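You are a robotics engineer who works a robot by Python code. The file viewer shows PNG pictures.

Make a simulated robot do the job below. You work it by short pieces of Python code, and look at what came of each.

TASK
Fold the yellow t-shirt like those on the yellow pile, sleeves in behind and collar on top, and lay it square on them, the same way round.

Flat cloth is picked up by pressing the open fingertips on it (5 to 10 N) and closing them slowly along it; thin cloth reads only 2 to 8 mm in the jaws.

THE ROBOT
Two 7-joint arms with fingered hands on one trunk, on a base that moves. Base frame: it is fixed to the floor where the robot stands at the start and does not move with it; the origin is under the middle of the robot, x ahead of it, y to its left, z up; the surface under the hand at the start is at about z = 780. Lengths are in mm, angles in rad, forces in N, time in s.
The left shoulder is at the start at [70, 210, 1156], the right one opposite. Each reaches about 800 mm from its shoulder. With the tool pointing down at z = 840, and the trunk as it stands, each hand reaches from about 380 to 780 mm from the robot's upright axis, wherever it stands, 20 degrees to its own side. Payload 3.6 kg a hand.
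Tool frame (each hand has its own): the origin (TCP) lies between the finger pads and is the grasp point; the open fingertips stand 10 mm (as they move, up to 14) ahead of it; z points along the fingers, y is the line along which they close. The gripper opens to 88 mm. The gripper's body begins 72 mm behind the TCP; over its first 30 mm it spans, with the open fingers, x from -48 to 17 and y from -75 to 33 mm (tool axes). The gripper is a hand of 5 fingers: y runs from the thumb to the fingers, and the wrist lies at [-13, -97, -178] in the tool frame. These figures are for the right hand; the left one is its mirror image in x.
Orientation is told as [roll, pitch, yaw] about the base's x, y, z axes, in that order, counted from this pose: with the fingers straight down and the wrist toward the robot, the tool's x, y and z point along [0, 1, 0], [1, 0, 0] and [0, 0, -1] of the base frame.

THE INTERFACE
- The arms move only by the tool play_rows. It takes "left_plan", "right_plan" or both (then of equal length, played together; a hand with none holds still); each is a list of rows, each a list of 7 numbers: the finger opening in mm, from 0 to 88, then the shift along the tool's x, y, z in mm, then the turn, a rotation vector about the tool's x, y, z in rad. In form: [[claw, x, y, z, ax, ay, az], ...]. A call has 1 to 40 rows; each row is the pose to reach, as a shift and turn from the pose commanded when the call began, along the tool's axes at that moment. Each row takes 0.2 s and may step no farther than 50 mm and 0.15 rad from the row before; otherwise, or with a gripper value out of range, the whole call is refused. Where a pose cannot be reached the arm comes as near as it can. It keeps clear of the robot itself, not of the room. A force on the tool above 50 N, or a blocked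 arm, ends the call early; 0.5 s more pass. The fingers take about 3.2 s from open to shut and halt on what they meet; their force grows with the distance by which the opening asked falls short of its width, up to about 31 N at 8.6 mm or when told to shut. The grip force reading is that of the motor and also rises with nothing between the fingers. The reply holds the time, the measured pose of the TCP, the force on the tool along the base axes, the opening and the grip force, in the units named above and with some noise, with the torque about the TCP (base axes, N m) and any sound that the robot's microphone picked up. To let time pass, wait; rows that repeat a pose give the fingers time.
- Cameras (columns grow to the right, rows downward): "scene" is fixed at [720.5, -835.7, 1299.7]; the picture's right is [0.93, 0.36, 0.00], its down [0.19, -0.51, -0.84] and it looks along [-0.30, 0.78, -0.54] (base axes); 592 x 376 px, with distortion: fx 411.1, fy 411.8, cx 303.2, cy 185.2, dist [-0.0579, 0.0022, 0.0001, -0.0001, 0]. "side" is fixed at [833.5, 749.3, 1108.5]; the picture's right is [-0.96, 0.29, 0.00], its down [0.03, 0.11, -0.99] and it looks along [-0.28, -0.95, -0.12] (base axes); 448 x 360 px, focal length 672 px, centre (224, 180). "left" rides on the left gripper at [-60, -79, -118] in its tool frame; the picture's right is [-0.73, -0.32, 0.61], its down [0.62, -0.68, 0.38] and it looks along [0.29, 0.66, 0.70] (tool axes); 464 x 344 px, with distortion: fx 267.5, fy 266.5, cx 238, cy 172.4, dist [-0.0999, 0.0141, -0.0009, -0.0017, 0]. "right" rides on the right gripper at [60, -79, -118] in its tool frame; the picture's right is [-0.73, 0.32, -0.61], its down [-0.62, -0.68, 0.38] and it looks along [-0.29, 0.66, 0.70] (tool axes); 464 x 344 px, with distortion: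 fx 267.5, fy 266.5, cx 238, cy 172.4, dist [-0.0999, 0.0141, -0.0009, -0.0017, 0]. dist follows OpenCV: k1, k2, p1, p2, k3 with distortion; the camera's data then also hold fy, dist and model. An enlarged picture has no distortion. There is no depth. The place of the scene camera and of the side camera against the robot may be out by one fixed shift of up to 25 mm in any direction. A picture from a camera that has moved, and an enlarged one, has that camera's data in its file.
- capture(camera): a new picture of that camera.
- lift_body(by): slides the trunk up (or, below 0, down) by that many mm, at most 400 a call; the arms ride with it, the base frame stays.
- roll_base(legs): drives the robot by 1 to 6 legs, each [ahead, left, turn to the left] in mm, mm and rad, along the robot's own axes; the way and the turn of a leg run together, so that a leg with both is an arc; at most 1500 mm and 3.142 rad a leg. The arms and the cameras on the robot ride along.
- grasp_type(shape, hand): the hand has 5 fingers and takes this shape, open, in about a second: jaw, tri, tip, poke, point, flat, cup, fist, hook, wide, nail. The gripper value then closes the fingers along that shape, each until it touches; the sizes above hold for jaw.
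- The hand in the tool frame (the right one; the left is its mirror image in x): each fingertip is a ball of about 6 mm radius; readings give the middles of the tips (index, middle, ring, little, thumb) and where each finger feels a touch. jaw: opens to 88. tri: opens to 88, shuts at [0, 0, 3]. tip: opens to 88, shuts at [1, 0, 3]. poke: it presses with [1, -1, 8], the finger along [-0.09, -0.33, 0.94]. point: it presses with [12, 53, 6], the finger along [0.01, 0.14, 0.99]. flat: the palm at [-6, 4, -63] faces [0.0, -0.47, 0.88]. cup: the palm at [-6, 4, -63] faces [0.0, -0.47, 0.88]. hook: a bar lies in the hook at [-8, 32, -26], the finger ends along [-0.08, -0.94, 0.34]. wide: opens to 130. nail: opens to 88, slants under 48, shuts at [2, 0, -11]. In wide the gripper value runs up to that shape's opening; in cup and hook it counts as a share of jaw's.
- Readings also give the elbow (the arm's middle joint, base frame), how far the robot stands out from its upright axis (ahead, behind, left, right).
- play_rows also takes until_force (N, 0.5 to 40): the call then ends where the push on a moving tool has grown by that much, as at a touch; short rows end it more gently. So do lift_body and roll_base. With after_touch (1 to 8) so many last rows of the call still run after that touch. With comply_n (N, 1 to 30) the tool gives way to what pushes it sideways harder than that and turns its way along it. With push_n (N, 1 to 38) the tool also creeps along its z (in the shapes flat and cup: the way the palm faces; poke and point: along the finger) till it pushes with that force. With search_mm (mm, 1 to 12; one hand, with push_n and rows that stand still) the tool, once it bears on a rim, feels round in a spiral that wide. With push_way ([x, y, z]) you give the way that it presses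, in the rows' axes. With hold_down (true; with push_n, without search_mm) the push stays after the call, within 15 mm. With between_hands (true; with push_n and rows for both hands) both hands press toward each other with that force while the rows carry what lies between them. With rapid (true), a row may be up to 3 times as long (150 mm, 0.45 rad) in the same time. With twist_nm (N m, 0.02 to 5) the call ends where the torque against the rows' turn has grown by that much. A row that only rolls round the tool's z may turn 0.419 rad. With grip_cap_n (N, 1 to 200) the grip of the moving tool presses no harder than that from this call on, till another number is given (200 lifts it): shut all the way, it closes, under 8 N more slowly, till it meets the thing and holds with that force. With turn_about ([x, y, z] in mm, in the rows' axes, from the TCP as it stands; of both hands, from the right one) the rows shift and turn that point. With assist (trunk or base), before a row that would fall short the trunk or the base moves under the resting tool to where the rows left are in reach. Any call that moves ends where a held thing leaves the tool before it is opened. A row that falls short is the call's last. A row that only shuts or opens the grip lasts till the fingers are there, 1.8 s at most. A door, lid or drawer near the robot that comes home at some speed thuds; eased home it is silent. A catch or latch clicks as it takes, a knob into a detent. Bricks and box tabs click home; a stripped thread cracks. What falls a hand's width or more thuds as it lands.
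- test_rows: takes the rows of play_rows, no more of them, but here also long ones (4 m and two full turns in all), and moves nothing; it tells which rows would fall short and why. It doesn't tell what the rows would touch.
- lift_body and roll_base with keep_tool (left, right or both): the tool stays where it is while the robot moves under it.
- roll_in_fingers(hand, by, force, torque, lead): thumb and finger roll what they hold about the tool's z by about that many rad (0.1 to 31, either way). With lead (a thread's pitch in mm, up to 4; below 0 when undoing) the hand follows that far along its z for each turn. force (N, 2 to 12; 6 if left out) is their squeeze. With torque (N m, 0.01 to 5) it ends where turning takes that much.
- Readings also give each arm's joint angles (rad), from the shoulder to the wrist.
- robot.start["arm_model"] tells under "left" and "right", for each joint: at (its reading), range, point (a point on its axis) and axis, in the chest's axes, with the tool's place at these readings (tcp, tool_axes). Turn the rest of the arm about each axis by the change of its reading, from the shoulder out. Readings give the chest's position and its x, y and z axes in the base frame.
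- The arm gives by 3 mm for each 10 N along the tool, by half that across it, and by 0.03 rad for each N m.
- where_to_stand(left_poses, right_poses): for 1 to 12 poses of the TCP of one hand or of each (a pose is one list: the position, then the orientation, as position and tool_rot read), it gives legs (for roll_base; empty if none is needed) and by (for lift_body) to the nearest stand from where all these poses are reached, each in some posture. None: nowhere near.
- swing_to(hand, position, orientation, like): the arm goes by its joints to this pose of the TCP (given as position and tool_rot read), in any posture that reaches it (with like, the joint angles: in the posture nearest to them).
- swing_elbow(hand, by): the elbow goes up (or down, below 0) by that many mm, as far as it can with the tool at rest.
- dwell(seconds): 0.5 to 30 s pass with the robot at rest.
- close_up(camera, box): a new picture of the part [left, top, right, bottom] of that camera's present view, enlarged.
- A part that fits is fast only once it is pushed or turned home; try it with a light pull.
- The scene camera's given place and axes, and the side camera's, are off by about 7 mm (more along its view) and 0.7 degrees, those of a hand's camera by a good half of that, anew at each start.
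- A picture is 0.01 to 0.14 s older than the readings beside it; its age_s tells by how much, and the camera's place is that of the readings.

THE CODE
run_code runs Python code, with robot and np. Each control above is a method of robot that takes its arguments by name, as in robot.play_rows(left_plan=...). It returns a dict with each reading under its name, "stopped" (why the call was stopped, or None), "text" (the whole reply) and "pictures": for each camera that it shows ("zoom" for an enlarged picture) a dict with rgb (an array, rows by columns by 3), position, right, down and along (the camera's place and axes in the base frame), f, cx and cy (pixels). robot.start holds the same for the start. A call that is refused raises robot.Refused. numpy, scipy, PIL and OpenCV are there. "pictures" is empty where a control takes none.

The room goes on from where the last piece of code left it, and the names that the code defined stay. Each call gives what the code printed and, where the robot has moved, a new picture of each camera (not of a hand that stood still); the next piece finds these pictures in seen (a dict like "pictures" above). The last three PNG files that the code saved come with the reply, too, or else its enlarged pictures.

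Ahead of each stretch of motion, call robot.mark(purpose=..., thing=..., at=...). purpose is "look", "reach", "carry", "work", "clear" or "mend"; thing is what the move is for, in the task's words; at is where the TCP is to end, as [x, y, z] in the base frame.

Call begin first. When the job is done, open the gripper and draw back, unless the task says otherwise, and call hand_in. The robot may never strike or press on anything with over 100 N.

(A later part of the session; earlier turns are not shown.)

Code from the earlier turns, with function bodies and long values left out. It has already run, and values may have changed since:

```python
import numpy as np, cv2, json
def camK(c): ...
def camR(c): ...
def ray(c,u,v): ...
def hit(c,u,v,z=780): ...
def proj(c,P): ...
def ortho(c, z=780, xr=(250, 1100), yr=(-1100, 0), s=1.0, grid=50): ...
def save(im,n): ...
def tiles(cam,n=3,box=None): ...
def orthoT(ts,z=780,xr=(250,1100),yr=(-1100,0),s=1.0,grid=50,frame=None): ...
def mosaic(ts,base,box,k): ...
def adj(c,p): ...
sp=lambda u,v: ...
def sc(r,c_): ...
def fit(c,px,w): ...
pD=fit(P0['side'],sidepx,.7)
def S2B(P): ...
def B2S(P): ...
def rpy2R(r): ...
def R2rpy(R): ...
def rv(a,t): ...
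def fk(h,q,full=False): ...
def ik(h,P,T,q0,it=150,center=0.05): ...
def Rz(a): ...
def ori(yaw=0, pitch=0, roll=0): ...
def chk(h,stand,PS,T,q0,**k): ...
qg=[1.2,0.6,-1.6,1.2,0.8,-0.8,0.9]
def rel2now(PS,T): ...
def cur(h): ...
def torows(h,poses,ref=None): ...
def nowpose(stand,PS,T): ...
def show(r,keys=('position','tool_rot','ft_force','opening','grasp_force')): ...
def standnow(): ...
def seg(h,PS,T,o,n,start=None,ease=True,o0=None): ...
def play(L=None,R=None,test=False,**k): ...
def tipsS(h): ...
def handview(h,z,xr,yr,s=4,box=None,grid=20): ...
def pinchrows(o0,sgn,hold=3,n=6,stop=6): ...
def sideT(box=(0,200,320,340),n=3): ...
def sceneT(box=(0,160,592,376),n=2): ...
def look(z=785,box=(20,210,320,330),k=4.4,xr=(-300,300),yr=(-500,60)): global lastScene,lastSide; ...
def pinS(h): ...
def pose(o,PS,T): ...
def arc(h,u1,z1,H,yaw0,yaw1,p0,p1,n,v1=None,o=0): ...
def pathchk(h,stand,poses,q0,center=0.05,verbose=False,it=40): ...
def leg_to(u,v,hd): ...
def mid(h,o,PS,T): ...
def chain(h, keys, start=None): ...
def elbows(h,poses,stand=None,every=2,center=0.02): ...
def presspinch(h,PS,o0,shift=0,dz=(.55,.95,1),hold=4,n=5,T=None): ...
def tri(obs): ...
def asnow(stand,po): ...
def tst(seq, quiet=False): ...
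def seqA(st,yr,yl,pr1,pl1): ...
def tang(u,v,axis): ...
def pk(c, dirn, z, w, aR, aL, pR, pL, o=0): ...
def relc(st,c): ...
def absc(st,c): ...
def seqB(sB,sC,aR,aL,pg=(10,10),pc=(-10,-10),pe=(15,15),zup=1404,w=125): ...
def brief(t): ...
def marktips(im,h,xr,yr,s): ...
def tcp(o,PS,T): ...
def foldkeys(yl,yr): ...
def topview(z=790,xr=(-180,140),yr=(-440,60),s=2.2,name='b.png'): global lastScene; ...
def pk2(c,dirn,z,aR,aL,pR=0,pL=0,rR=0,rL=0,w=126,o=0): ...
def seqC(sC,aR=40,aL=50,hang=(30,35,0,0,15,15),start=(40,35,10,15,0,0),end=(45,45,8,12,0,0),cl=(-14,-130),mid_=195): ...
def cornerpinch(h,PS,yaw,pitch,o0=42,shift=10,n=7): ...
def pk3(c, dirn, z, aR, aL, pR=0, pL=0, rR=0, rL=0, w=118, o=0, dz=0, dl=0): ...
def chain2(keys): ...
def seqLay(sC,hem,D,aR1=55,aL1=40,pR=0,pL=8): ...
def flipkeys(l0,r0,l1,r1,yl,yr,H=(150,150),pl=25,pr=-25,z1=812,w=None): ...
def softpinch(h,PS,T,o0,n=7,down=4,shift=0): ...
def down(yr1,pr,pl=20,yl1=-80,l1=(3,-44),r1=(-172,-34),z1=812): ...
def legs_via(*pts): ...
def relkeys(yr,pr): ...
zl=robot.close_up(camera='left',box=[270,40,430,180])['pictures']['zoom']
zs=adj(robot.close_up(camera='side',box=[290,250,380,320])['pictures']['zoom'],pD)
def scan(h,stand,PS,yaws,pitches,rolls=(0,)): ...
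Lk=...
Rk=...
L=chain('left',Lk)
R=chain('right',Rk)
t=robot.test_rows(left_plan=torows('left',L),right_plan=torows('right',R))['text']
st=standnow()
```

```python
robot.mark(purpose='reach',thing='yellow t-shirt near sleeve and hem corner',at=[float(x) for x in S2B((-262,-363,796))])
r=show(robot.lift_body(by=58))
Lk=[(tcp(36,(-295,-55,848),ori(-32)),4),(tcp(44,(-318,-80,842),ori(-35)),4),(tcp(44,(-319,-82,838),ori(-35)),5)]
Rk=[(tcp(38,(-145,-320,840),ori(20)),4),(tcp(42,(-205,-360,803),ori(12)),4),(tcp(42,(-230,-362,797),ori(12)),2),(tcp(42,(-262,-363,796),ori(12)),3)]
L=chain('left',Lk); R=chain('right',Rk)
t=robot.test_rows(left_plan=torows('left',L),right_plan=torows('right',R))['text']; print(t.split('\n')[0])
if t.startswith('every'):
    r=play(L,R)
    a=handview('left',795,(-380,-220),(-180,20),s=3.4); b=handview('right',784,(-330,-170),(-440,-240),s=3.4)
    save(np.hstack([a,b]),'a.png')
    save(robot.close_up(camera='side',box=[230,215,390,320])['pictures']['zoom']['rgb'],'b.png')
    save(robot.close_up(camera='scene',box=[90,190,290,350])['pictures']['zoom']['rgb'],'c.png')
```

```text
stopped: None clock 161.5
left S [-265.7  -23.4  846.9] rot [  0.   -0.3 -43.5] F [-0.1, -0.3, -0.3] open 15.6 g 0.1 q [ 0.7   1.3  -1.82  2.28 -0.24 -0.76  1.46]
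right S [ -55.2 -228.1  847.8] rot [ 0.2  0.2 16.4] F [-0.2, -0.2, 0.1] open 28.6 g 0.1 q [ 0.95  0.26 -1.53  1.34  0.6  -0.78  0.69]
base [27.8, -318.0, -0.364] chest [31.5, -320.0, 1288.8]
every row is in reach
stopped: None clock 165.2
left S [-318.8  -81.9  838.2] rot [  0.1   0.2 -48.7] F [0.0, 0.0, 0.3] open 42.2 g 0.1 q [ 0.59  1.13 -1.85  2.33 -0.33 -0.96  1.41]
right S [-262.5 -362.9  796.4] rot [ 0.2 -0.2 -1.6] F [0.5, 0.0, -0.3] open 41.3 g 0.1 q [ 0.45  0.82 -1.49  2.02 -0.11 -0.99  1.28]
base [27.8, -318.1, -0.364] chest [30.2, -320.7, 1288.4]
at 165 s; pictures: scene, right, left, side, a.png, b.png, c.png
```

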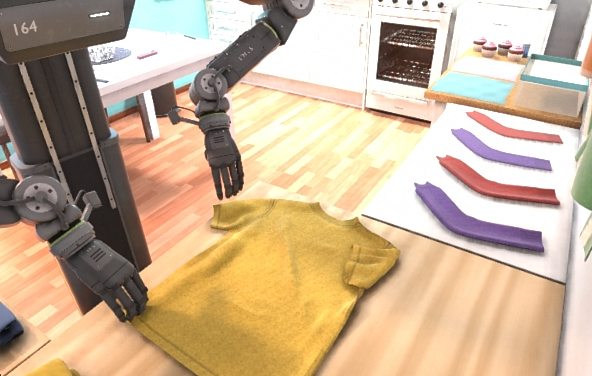

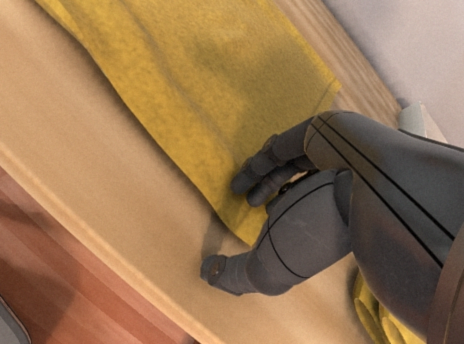

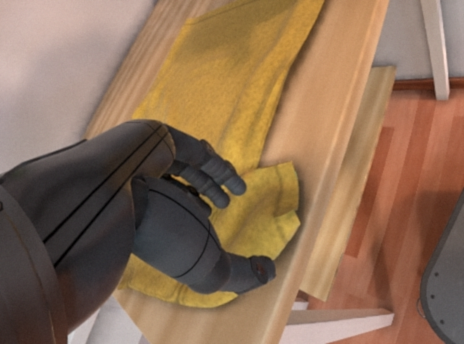

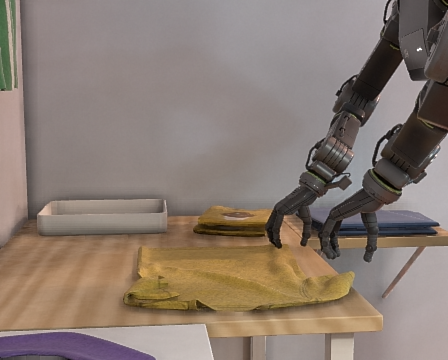

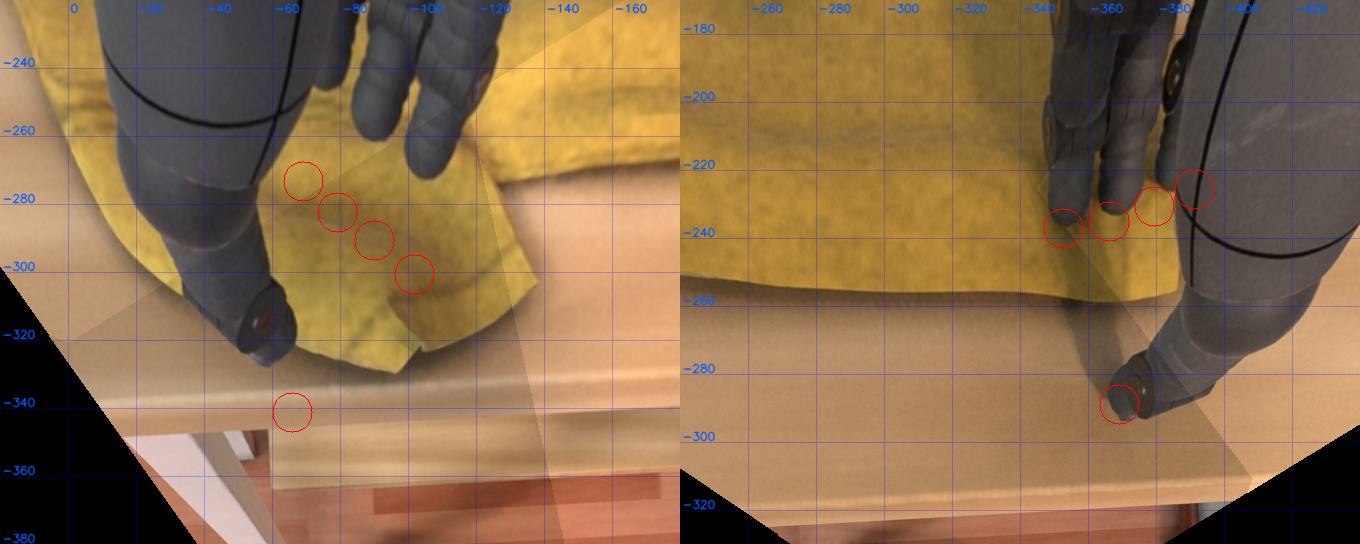

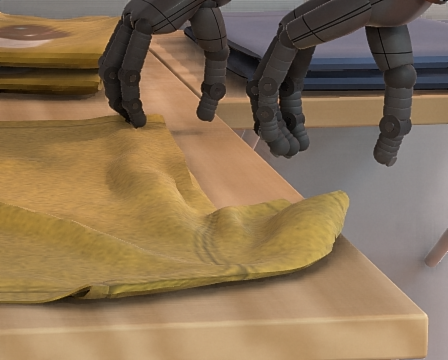

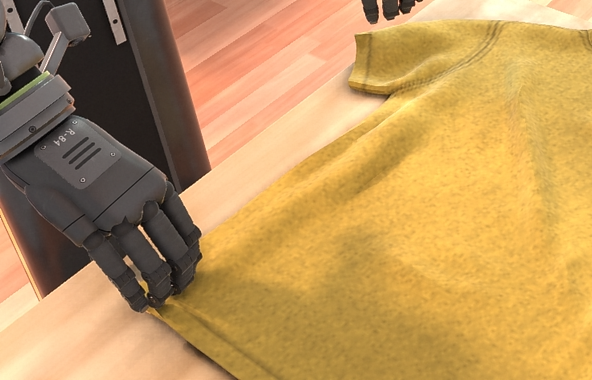

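```python
robot.mark(purpose='reach',thing='yellow t-shirt near hem corner',at=[float(x) for x in S2B((-240,-361,790))])
rows=presspinch('right',(-250,-361,792),42,shift=12,dz=(.1,.6,1),hold=3,n=6)
r=show(robot.play_rows(right_plan=rows,push_n=6.5))
robot.mark(purpose='reach',thing='yellow t-shirt near cuff',at=[float(x) for x in S2B((-322,-83,795))])
L=softpinch('left',(-322,-82,795),ori(-26),42,n=7,down=3,shift=0)
t=robot.test_rows(left_plan=torows('left',L))['text']; print(t.split('\n')[0])
if t.startswith('every'): r=play(L,None)
save(np.hstack([robot.close_up(camera='left',box=[170,150,330,300])['pictures']['zoom']['rgb'],robot.close_up(camera='right',box=[150,150,310,300])['pictures']['zoom']['rgb']]),'a.png')
save(robot.close_up(camera='side',box=[230,215,390,320])['pictures']['zoom']['rgb'],'b.png')
save(robot.close_up(camera='scene',box=[90,190,290,350])['pictures']['zoom']['rgb'],'c.png')
```

```text
stopped: None clock 168.5
left S [-318.9  -81.5  838.2] rot [  0.1   0.1 -48.7] F [0.1, 0.0, 0.5] open 42.2 g 0.1 q [ 0.59  1.13 -1.85  2.33 -0.33 -0.96  1.41]
right S [-236.9 -357.8  791.8] rot [ 0.1 -0.5 -1.6] F [1.3, -0.1, 8.7] open 0.0 g 14.2 q [ 0.49  0.77 -1.47  1.95 -0.07 -0.96  1.25]
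base [27.8, -318.1, -0.364] chest [29.9, -320.1, 1288.5]
every row is in reach
stopped: None clock 173.1
left S [-322.6  -82.   794.9] rot [  0.    0.1 -40. ] F [0.1, -0.2, 0.5] open 4.1 g 30.4 q [ 0.5   1.02 -1.84  2.19 -0.43 -1.04  1.6 ]
right S [-238.  -357.2  791.4] rot [ 0.1 -0.3 -1.5] F [-0.2, 2.3, 7.2] open 0.0 g 31.5 q [ 0.49  0.77 -1.47  1.95 -0.06 -0.96  1.25]
base [27.8, -318.1, -0.364] chest [29.6, -319.9, 1288.4]
at 173 s; pictures: scene, right, left, side, a.png, b.png, c.png
```

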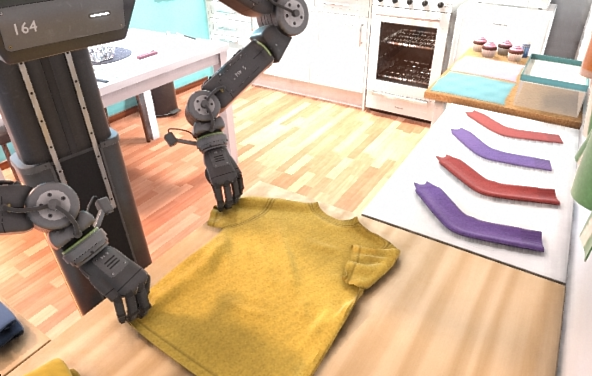

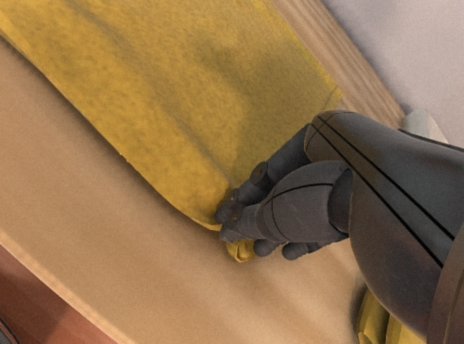

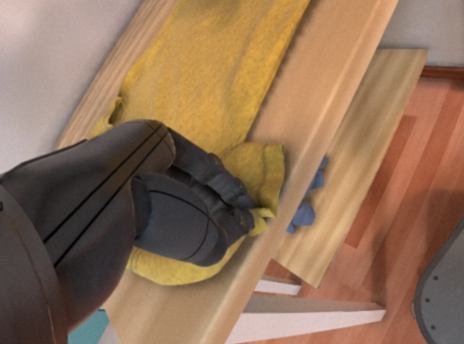

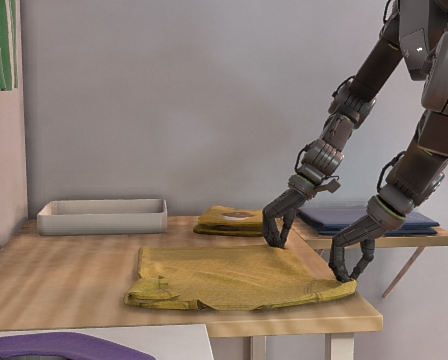

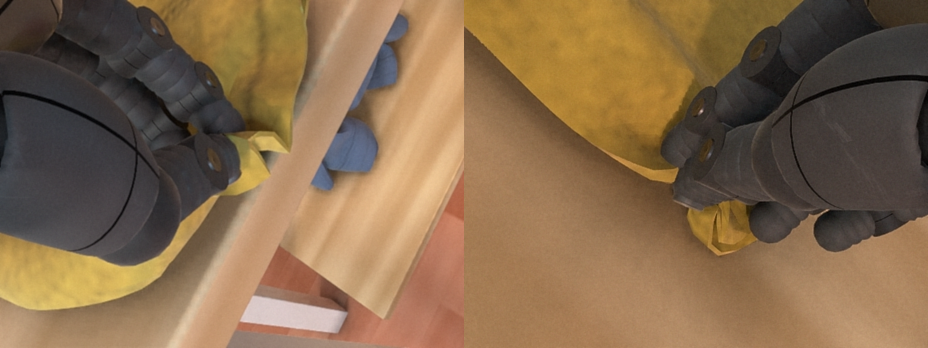

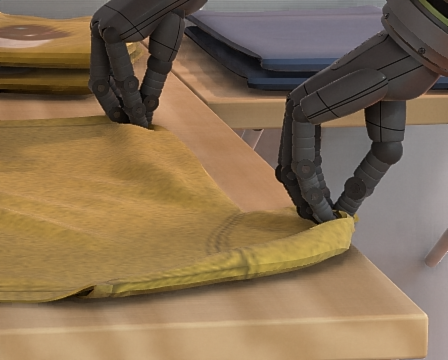

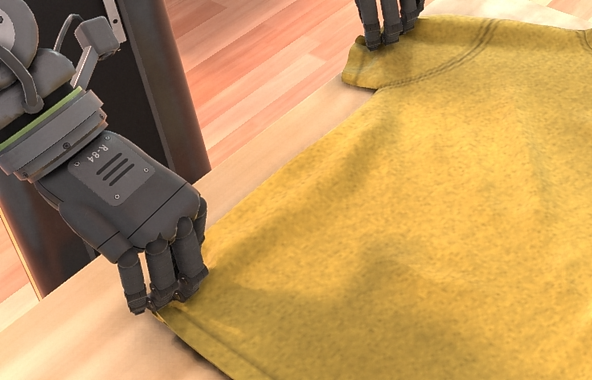

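```python
print(r['text'])
save(robot.close_up(camera='right',box=[195,185,285,275])['pictures']['zoom']['rgb'],'a.png')
save(robot.close_up(camera='scene',box=[105,290,175,340])['pictures']['zoom']['rgb'],'b.png')
save(robot.close_up(camera='side',box=[250,215,310,265])['pictures']['zoom']['rgb'],'c.png')
```

```text
clock: 173.1
left_position: [314.9, -256.6, 794.9]
left_tool_rot: [0.0, 0.002, -0.698]
left_ft_force: [0.1, -0.2, 0.5]
left_mean force: [0.26, -0.21, 0.47]
left_torque: [0.0, -0.01, 0.04]
left_opening: 4.1
left_grasp_force: 30.4
left_shape: jaw
left_fingertips: [[-6.3, 10.1, 3.8], [7.9, 7.7, 1.5], [23.7, 2.8, 0.1], [34.8, 4.1, -10.6], [-1.7, 1.4, -1.3]]
left_joint angles: [0.501, 1.016, -1.838, 2.185, -0.426, -1.037, 1.604]
left_elbow: [334.0, 52.0, 1122.0]
right_position: [332.1, -543.9, 791.4]
right_tool_rot: [0.002, -0.005, -0.026]
right_ft_force: [-0.2, 2.3, 7.2]
right_mean force: [-0.26, 2.04, 7.34]
right_torque: [-0.06, -0.01, 0.01]
right_opening: 0.0
right_grasp_force: 31.5
right_shape: jaw
right_fingertips: [[6.3, 0.9, 3.4], [-10.1, 3.1, 2.8], [-23.1, -2.0, 0.1], [-35.0, 0.1, -11.4], [-1.1, -3.0, 2.8]]
right_joint angles: [0.487, 0.768, -1.47, 1.946, -0.061, -0.965, 1.25]
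right_elbow: [58.0, -763.0, 1077.0]
left joints allow a turn about the tool's z of: [1.222, -0.524]
trunk travel left (down, up): [-825.0, 115.0]
robot x, y, heading: [27.8, -318.1, -0.364]
stands out: [400.0, 270.0, 520.0, 470.0]
chest position: [29.6, -319.9, 1288.4]
chest axes: [[0.9343, -0.3566, -0.0007], [0.3566, 0.9343, -0.0007], [0.0009, 0.0004, 1.0]]
at 173 s; pictures: a.png, b.png, c.png
```

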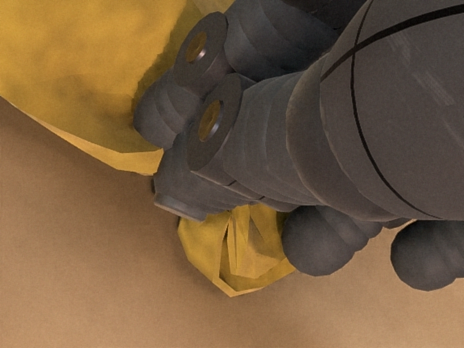

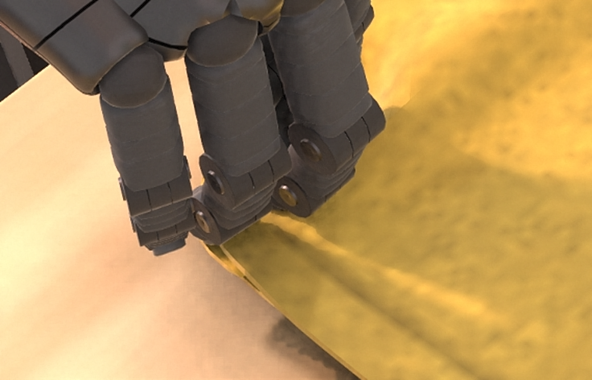

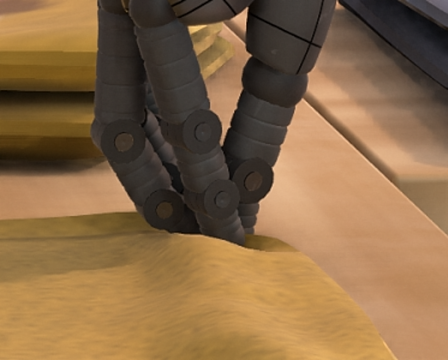

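```python
robot.mark(purpose='work',thing='yellow t-shirt near side fold',at=[float(x) for x in S2B((-72,-50,815))])
L,R=chain2([((tcp(0,(-320,-72,845),ori(-26)),tcp(0,(-237,-359,815),ori(12))),4)])
r=play(L,R)
save(robot.close_up(camera='right',box=[150,150,310,300])['pictures']['zoom']['rgb'],'a.png')
save(robot.close_up(camera='side',box=[230,215,390,320])['pictures']['zoom']['rgb'],'b.png')
save(robot.close_up(camera='scene',box=[90,170,290,350])['pictures']['zoom']['rgb'],'c.png')
```

```text
stopped: None clock 174.7
left S [-319.7  -72.   844.5] rot [  0.    0.2 -39.4] F [0.3, -0.5, 0.0] open 0.0 g 14.0 q [ 0.54  1.14 -1.81  2.37 -0.36 -1.08  1.53]
right S [-237.3 -360.6  811.9] rot [-0.1  0.4 -2.1] F [0.0, 0.1, -0.5] open 0.0 g 31.4 q [ 0.51  0.8  -1.45  2.02 -0.01 -1.03  1.22]
base [27.8, -318.1, -0.364] chest [30.3, -320.6, 1288.4]
at 175 s; pictures: scene, right, left, side, a.png, b.png, c.png
```

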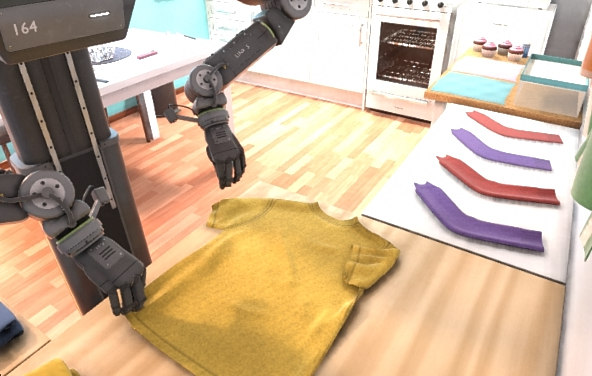

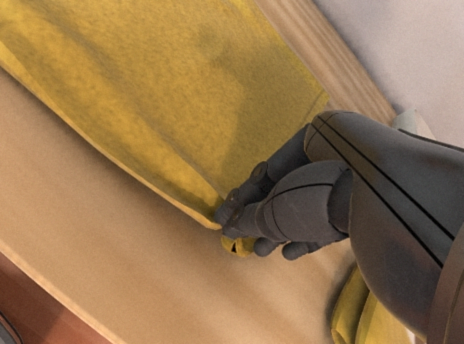

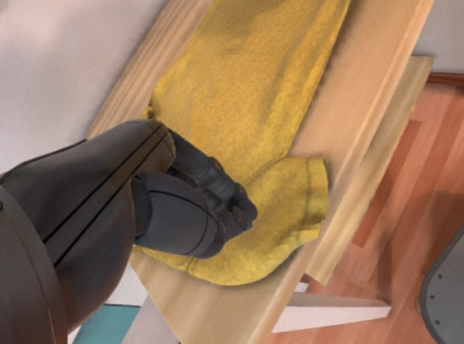

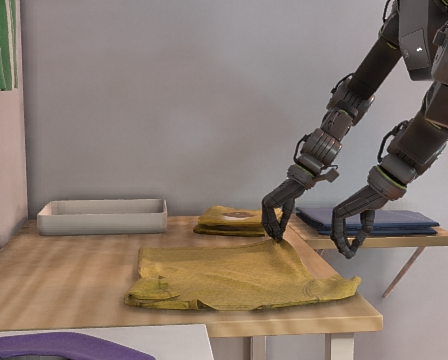

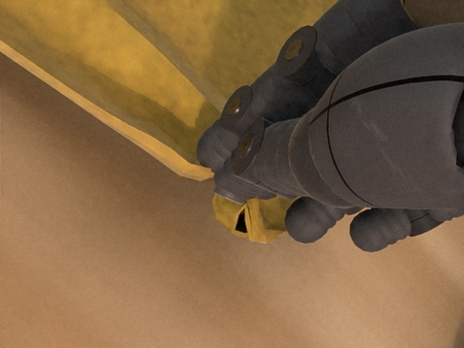

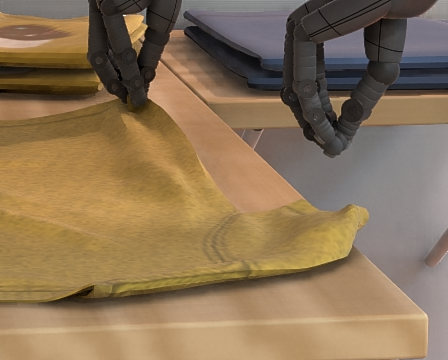

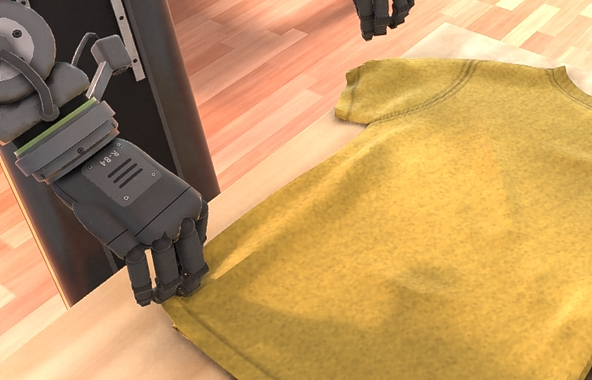

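```python
a=handview('left',790,(-380,-220),(-180,20),s=4)
b=topview(790,xr=(-380,-220),yr=(-180,20),s=4,name='b.png')
save(np.hstack([a,b]),'b.png')
save(robot.close_up(camera='left',box=[200,130,360,290])['pictures']['zoom']['rgb'],'a.png')
save(robot.close_up(camera='scene',box=[195,185,275,240])['pictures']['zoom']['rgb'],'c.png')
```

```text
at 175 s; pictures: b.png, a.png, c.png
```

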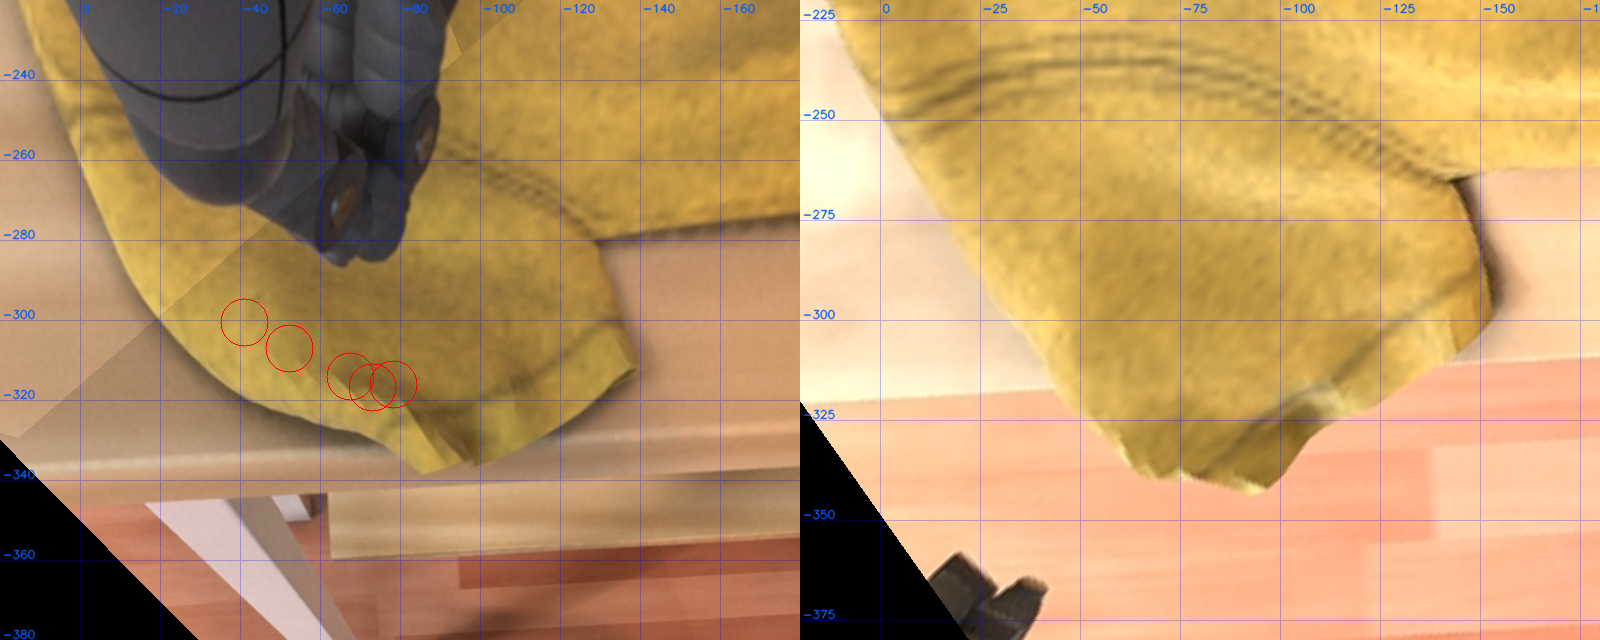

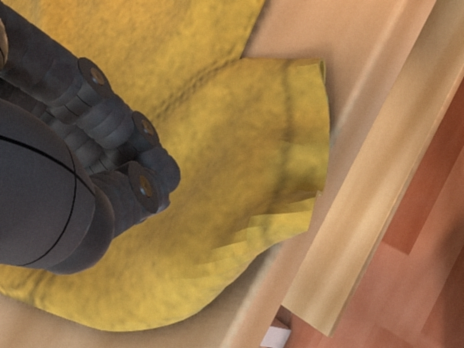

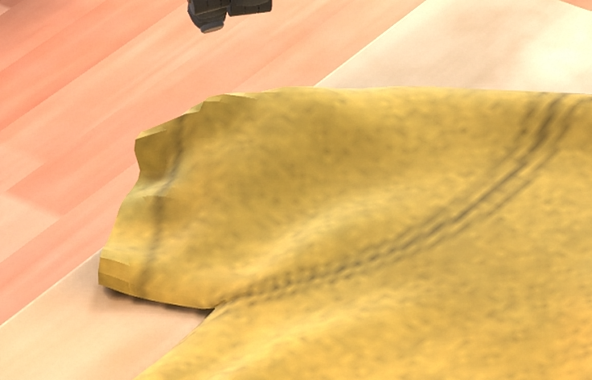

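```python
T=ori(-66)
L=chain('left',[(tcp(24,(-308,-88,832),ori(-50)),4),(tcp(42,(-301,-96,806),T),5)])
t=robot.test_rows(left_plan=torows('left',L+[tcp(42,(-301,-96,790),T)]))['text']; print(t)
if t.startswith('every'):
    robot.mark(purpose='mend',thing='yellow t-shirt near cuff',at=[float(x) for x in S2B((-301,-96,791))])
    r=play(L,None)
    print(tipsS('left').round())
    rows=presspinch('left',(-301,-96,794),42,shift=-3,dz=(.6,1),hold=3,n=6)
    r=show(robot.play_rows(left_plan=rows,push_n=6.5))
    print(r['left_fingertips'])
    save(robot.close_up(camera='left',box=[170,150,330,300])['pictures']['zoom']['rgb'],'a.png')
    save(robot.close_up(camera='side',box=[230,215,390,320])['pictures']['zoom']['rgb'],'b.png')
    save(robot.close_up(camera='scene',box=[185,175,275,240])['pictures']['zoom']['rgb'],'c.png')
```

```text
every row is in reach
left fingertips at the last pose, as now bent (base frame): [[329.0, -282.0, 787.0], [341.0, -277.0, 788.0], [356.0, -274.0, 790.0], [369.0, -273.0, 800.0], [333.0, -279.0, 791.0]]
stopped: None clock 177.1
left S [-300.7  -96.2  807.1] rot [ -0.1  -0.1 -79.5] F [-0.3, -0.2, 0.6] open 41.3 g 0.0 q [ 0.86  1.07 -2.02  2.12 -0.08 -0.47  0.95]
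right S [-237.3 -360.7  811.7] rot [-0.1  0.4 -2.1] F [0.2, 0.0, -0.3] open 0.0 g 30.5 q [ 0.51  0.8  -1.45  2.02 -0.01 -1.03  1.22]
base [27.8, -318.1, -0.364] chest [30.7, -320.8, 1287.9]
[[-293. -123.  804.]
 [-281. -117.  805.]
 [-268. -112.  807.]
 [-256. -107.  817.]
 [-312.  -70.  806.]]
stopped: None clock 181.9
left S [-302.1  -94.9  790.3] rot [ -0.2  -0.4 -79.6] F [0.0, -0.8, 7.4] open 7.0 g 30.9 q [ 0.8   1.05 -1.98  2.06 -0.13 -0.43  0.98]
right S [-237.6 -360.8  811.8] rot [-0.1  0.4 -2.1] F [0.1, 0.7, 0.0] open 0.0 g 31.1 q [ 0.51  0.8  -1.45  2.02 -0.01 -1.03  1.22]
base [27.8, -318.1, -0.364] chest [29.8, -320.9, 1287.9]
[[-5.6, 10.1, 2.9], [9.2, 9.6, 3.4], [22.4, 5.6, 0.2], [35.0, 6.6, -10.5], [-0.6, -2.7, 0.0]]
at 182 s; pictures: scene, left, side, a.png, b.png, c.png
```

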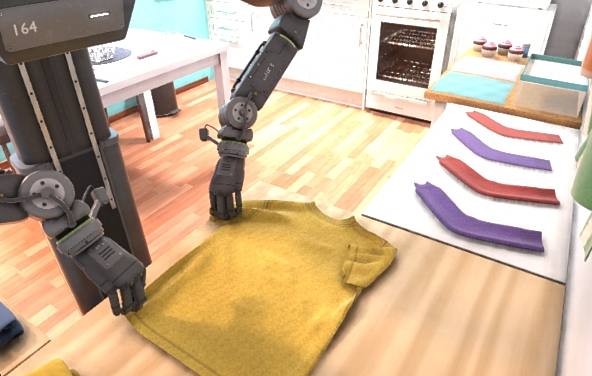

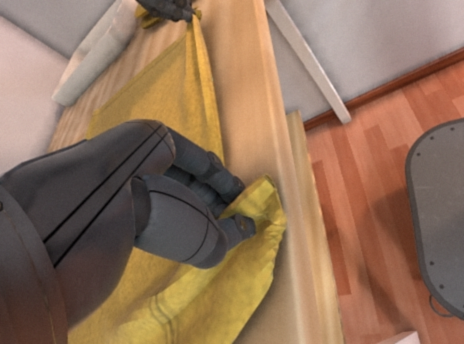

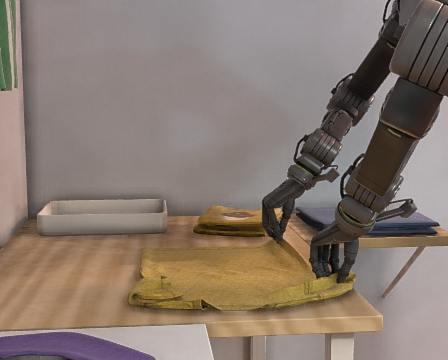

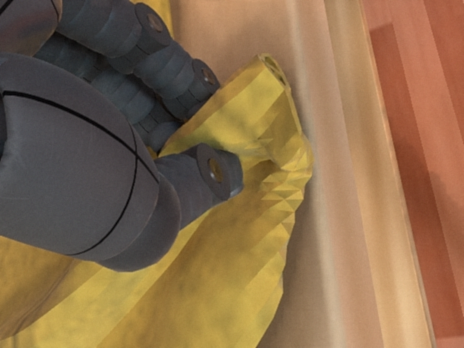

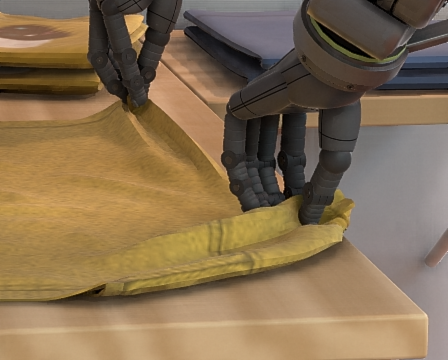

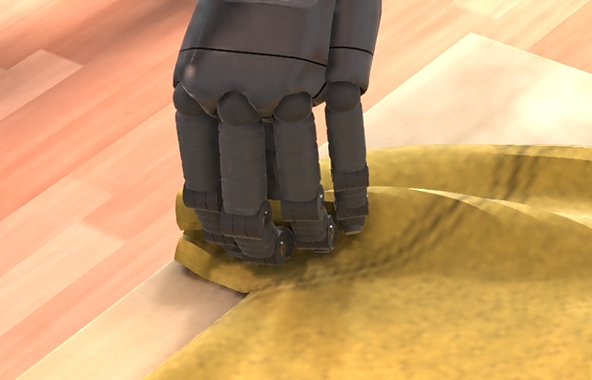

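```python
look(785,xr=(-350,120),yr=(-480,120)); print(pinS('left'),pinS('right'))
```

```text
[-300.1   -99.46  788.34] [-232.69 -359.76  809.77]
at 182 s; pictures: a.png, b.png
```

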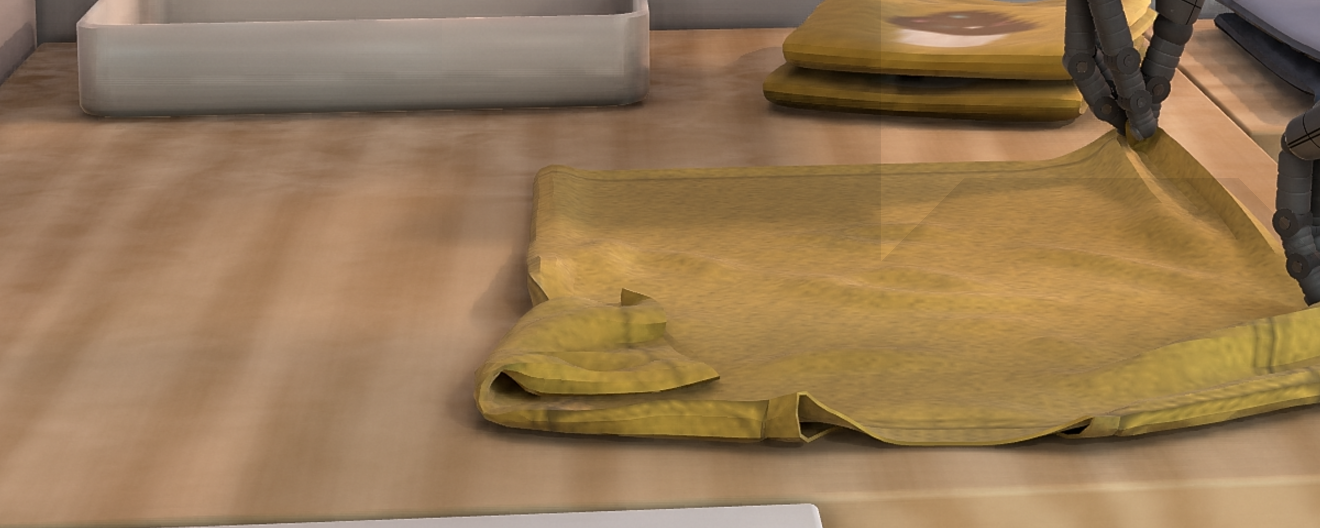

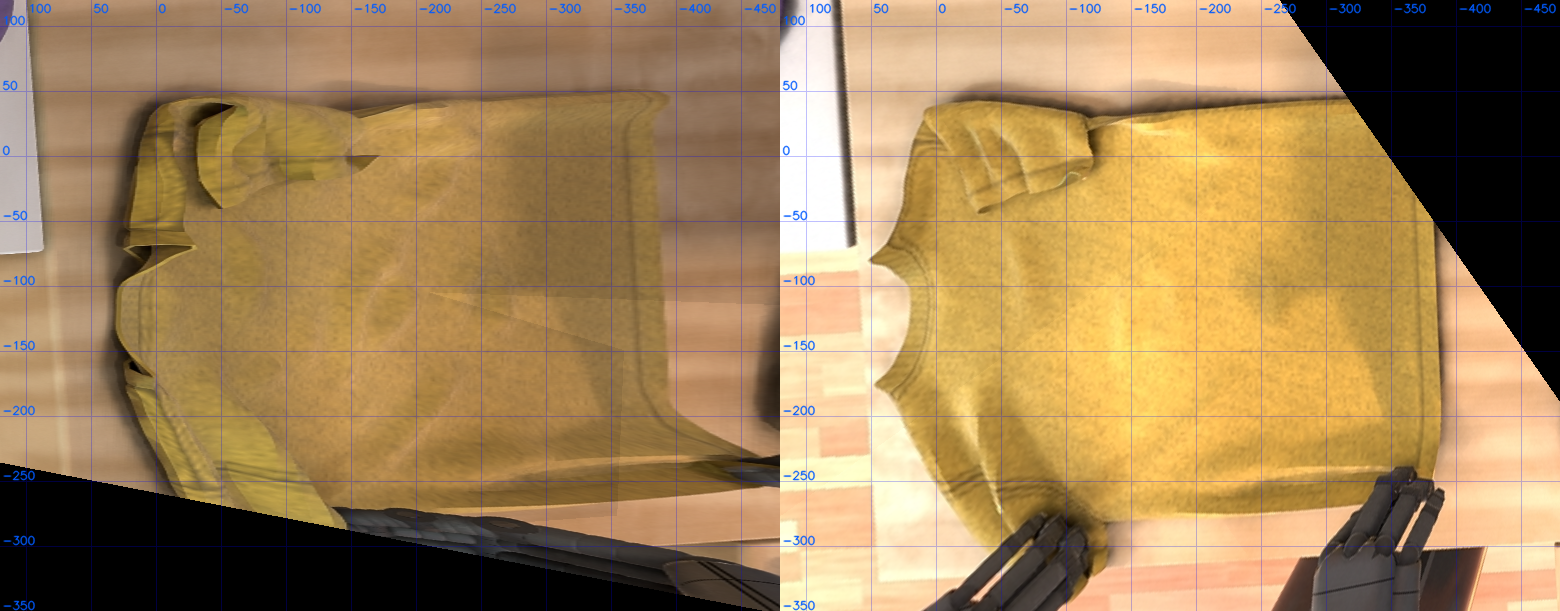

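```python
keys=[((pose(0,(-296,-98,815),ori(-68,0,0)),pose(0,(-231,-359,815),ori(12,0))),3),
((pose(0,(-268,-97,852),ori(-74,0,-6)),pose(0,(-221,-359,825),ori(12,-4))),3),
((pose(0,(-215,-97,868),ori(-82,0,-16)),pose(0,(-201,-359,830),ori(12,-12))),3),
((pose(0,(-160,-97,848),ori(-90,0,-26)),pose(0,(-174,-359,822),ori(12,-20))),3),
((pose(0,(-130,-97,810),ori(-94,0,-32)),pose(0,(-160,-359,806),ori(12,-25))),4)]
L,R=chain2(keys)
t=robot.test_rows(left_plan=torows('left',L),right_plan=torows('right',R))['text']; print(t)
if t.startswith('every'):
    robot.mark(purpose='work',thing='yellow t-shirt near side fold',at=[float(x) for x in S2B((-130,-97,810))])
    r=play(L,R)
    look(795,xr=(-350,120),yr=(-480,120))
```

```text
every row is in reach
left fingertips at the last pose, as now bent (base frame): [[492.0, -318.0, 810.0], [504.0, -322.0, 802.0], [519.0, -322.0, 797.0], [533.0, -328.0, 800.0], [501.0, -309.0, 810.0]]
right fingertips at the last pose, as now bent (base frame): [[404.0, -558.0, 807.0], [406.0, -574.0, 805.0], [402.0, -586.0, 811.0], [408.0, -599.0, 820.0], [402.0, -565.0, 808.0]]
stopped: None clock 186.6
left S [-128.4  -91.2  809.6] rot [ -31.6    0.4 -107.7] F [-0.8, -2.2, 3.1] open 0.0 g 31.2 q [ 0.97  0.5  -1.64  0.78  2.26 -1.29 -1.36]
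right S [-163.4 -359.1  810.5] rot [-0.1 24.5 -1.5] F [0.1, 0.5, 1.0] open 0.0 g 30.7 q [ 0.81  0.54 -1.44  1.59  0.75 -1.17  0.79]
base [27.8, -318.1, -0.364] chest [32.1, -321.5, 1289.6]
at 188 s; pictures: scene, right, left, side, a.png, b.png
```

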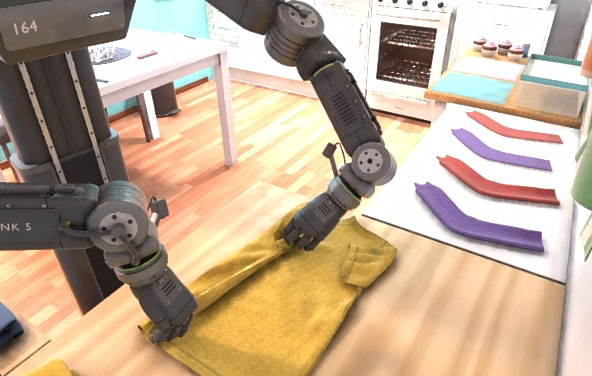

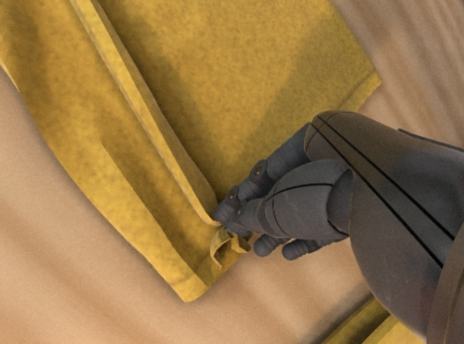

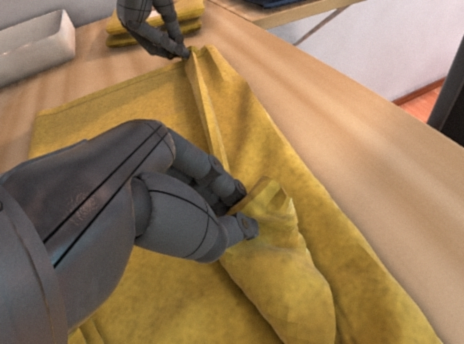

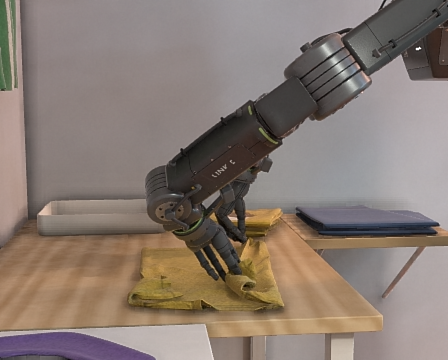

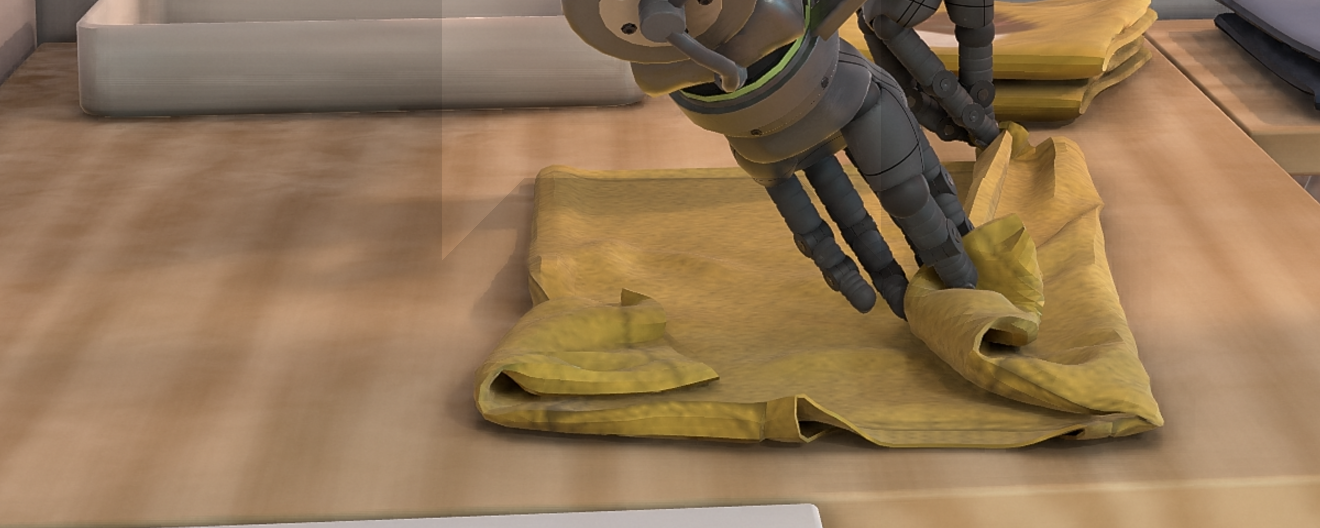

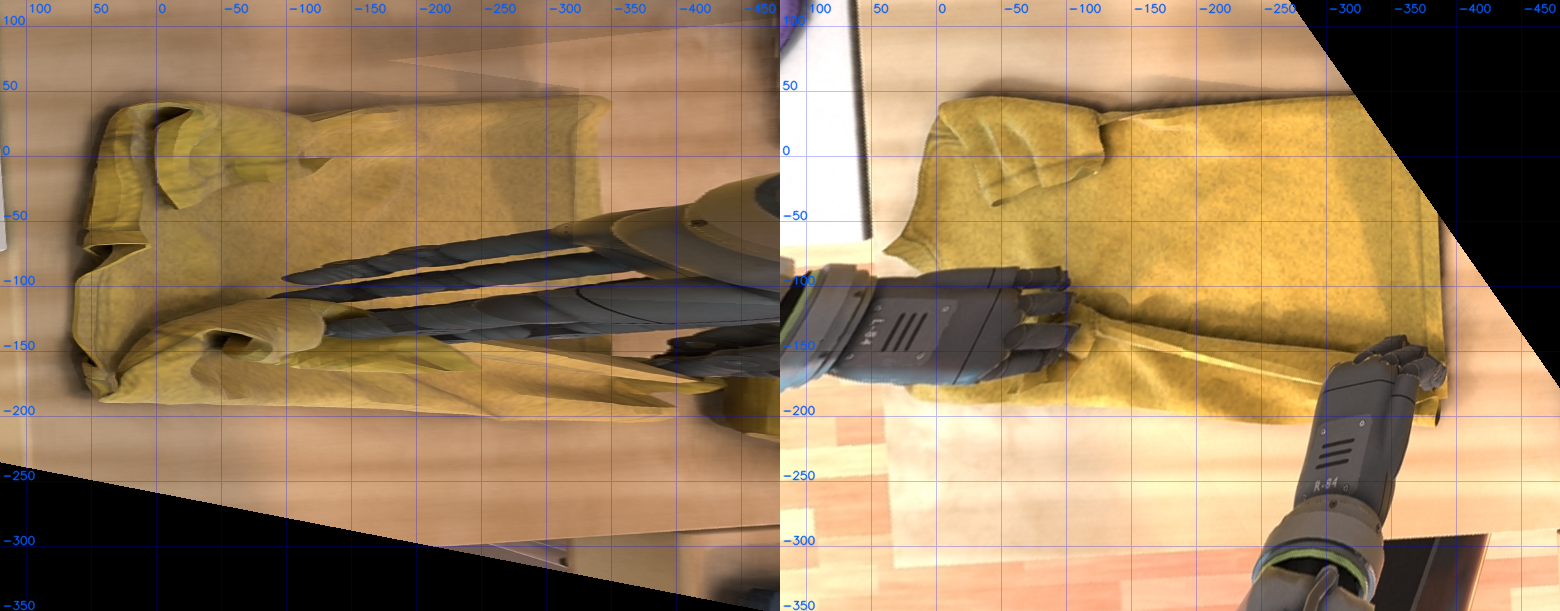

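```python
keys=[((pose(0,(-143,-95,819),ori(-92,0,-30)),pose(0,(-147,-358,812),ori(12,-25))),2),
((pose(0,(-157,-92,812),ori(-90,0,-28)),pose(0,(-135,-357,805),ori(12,-25))),3)]
L,R=chain2(keys)
t=robot.test_rows(left_plan=torows('left',L),right_plan=torows('right',R))['text']; print(t.split('\n')[0])
if t.startswith('every'):
    robot.mark(purpose='work',thing='yellow t-shirt near side fold',at=[float(x) for x in S2B((-157,-92,812))])
    r=play(L,R)
    look(792,xr=(-300,100),yr=(-480,120))
```

```text
every row is in reach
stopped: None clock 189.9
left S [-156.   -86.9  813.7] rot [ -28.1   -0.1 -103.9] F [0.0, -2.0, 3.1] open 0.0 g 31.2 q [ 0.97  0.69 -1.67  1.14  2.25 -1.07 -1.26]
right S [-138.6 -357.8  808.8] rot [ 0.2 25.3 -1.4] F [0.3, 0.3, 0.5] open 0.0 g 31.0 q [ 0.84  0.48 -1.42  1.46  0.81 -1.15  0.72]
base [27.8, -318.1, -0.364] chest [32.1, -321.3, 1289.2]
at 190 s; pictures: scene, right, left, side, a.png, b.png
```

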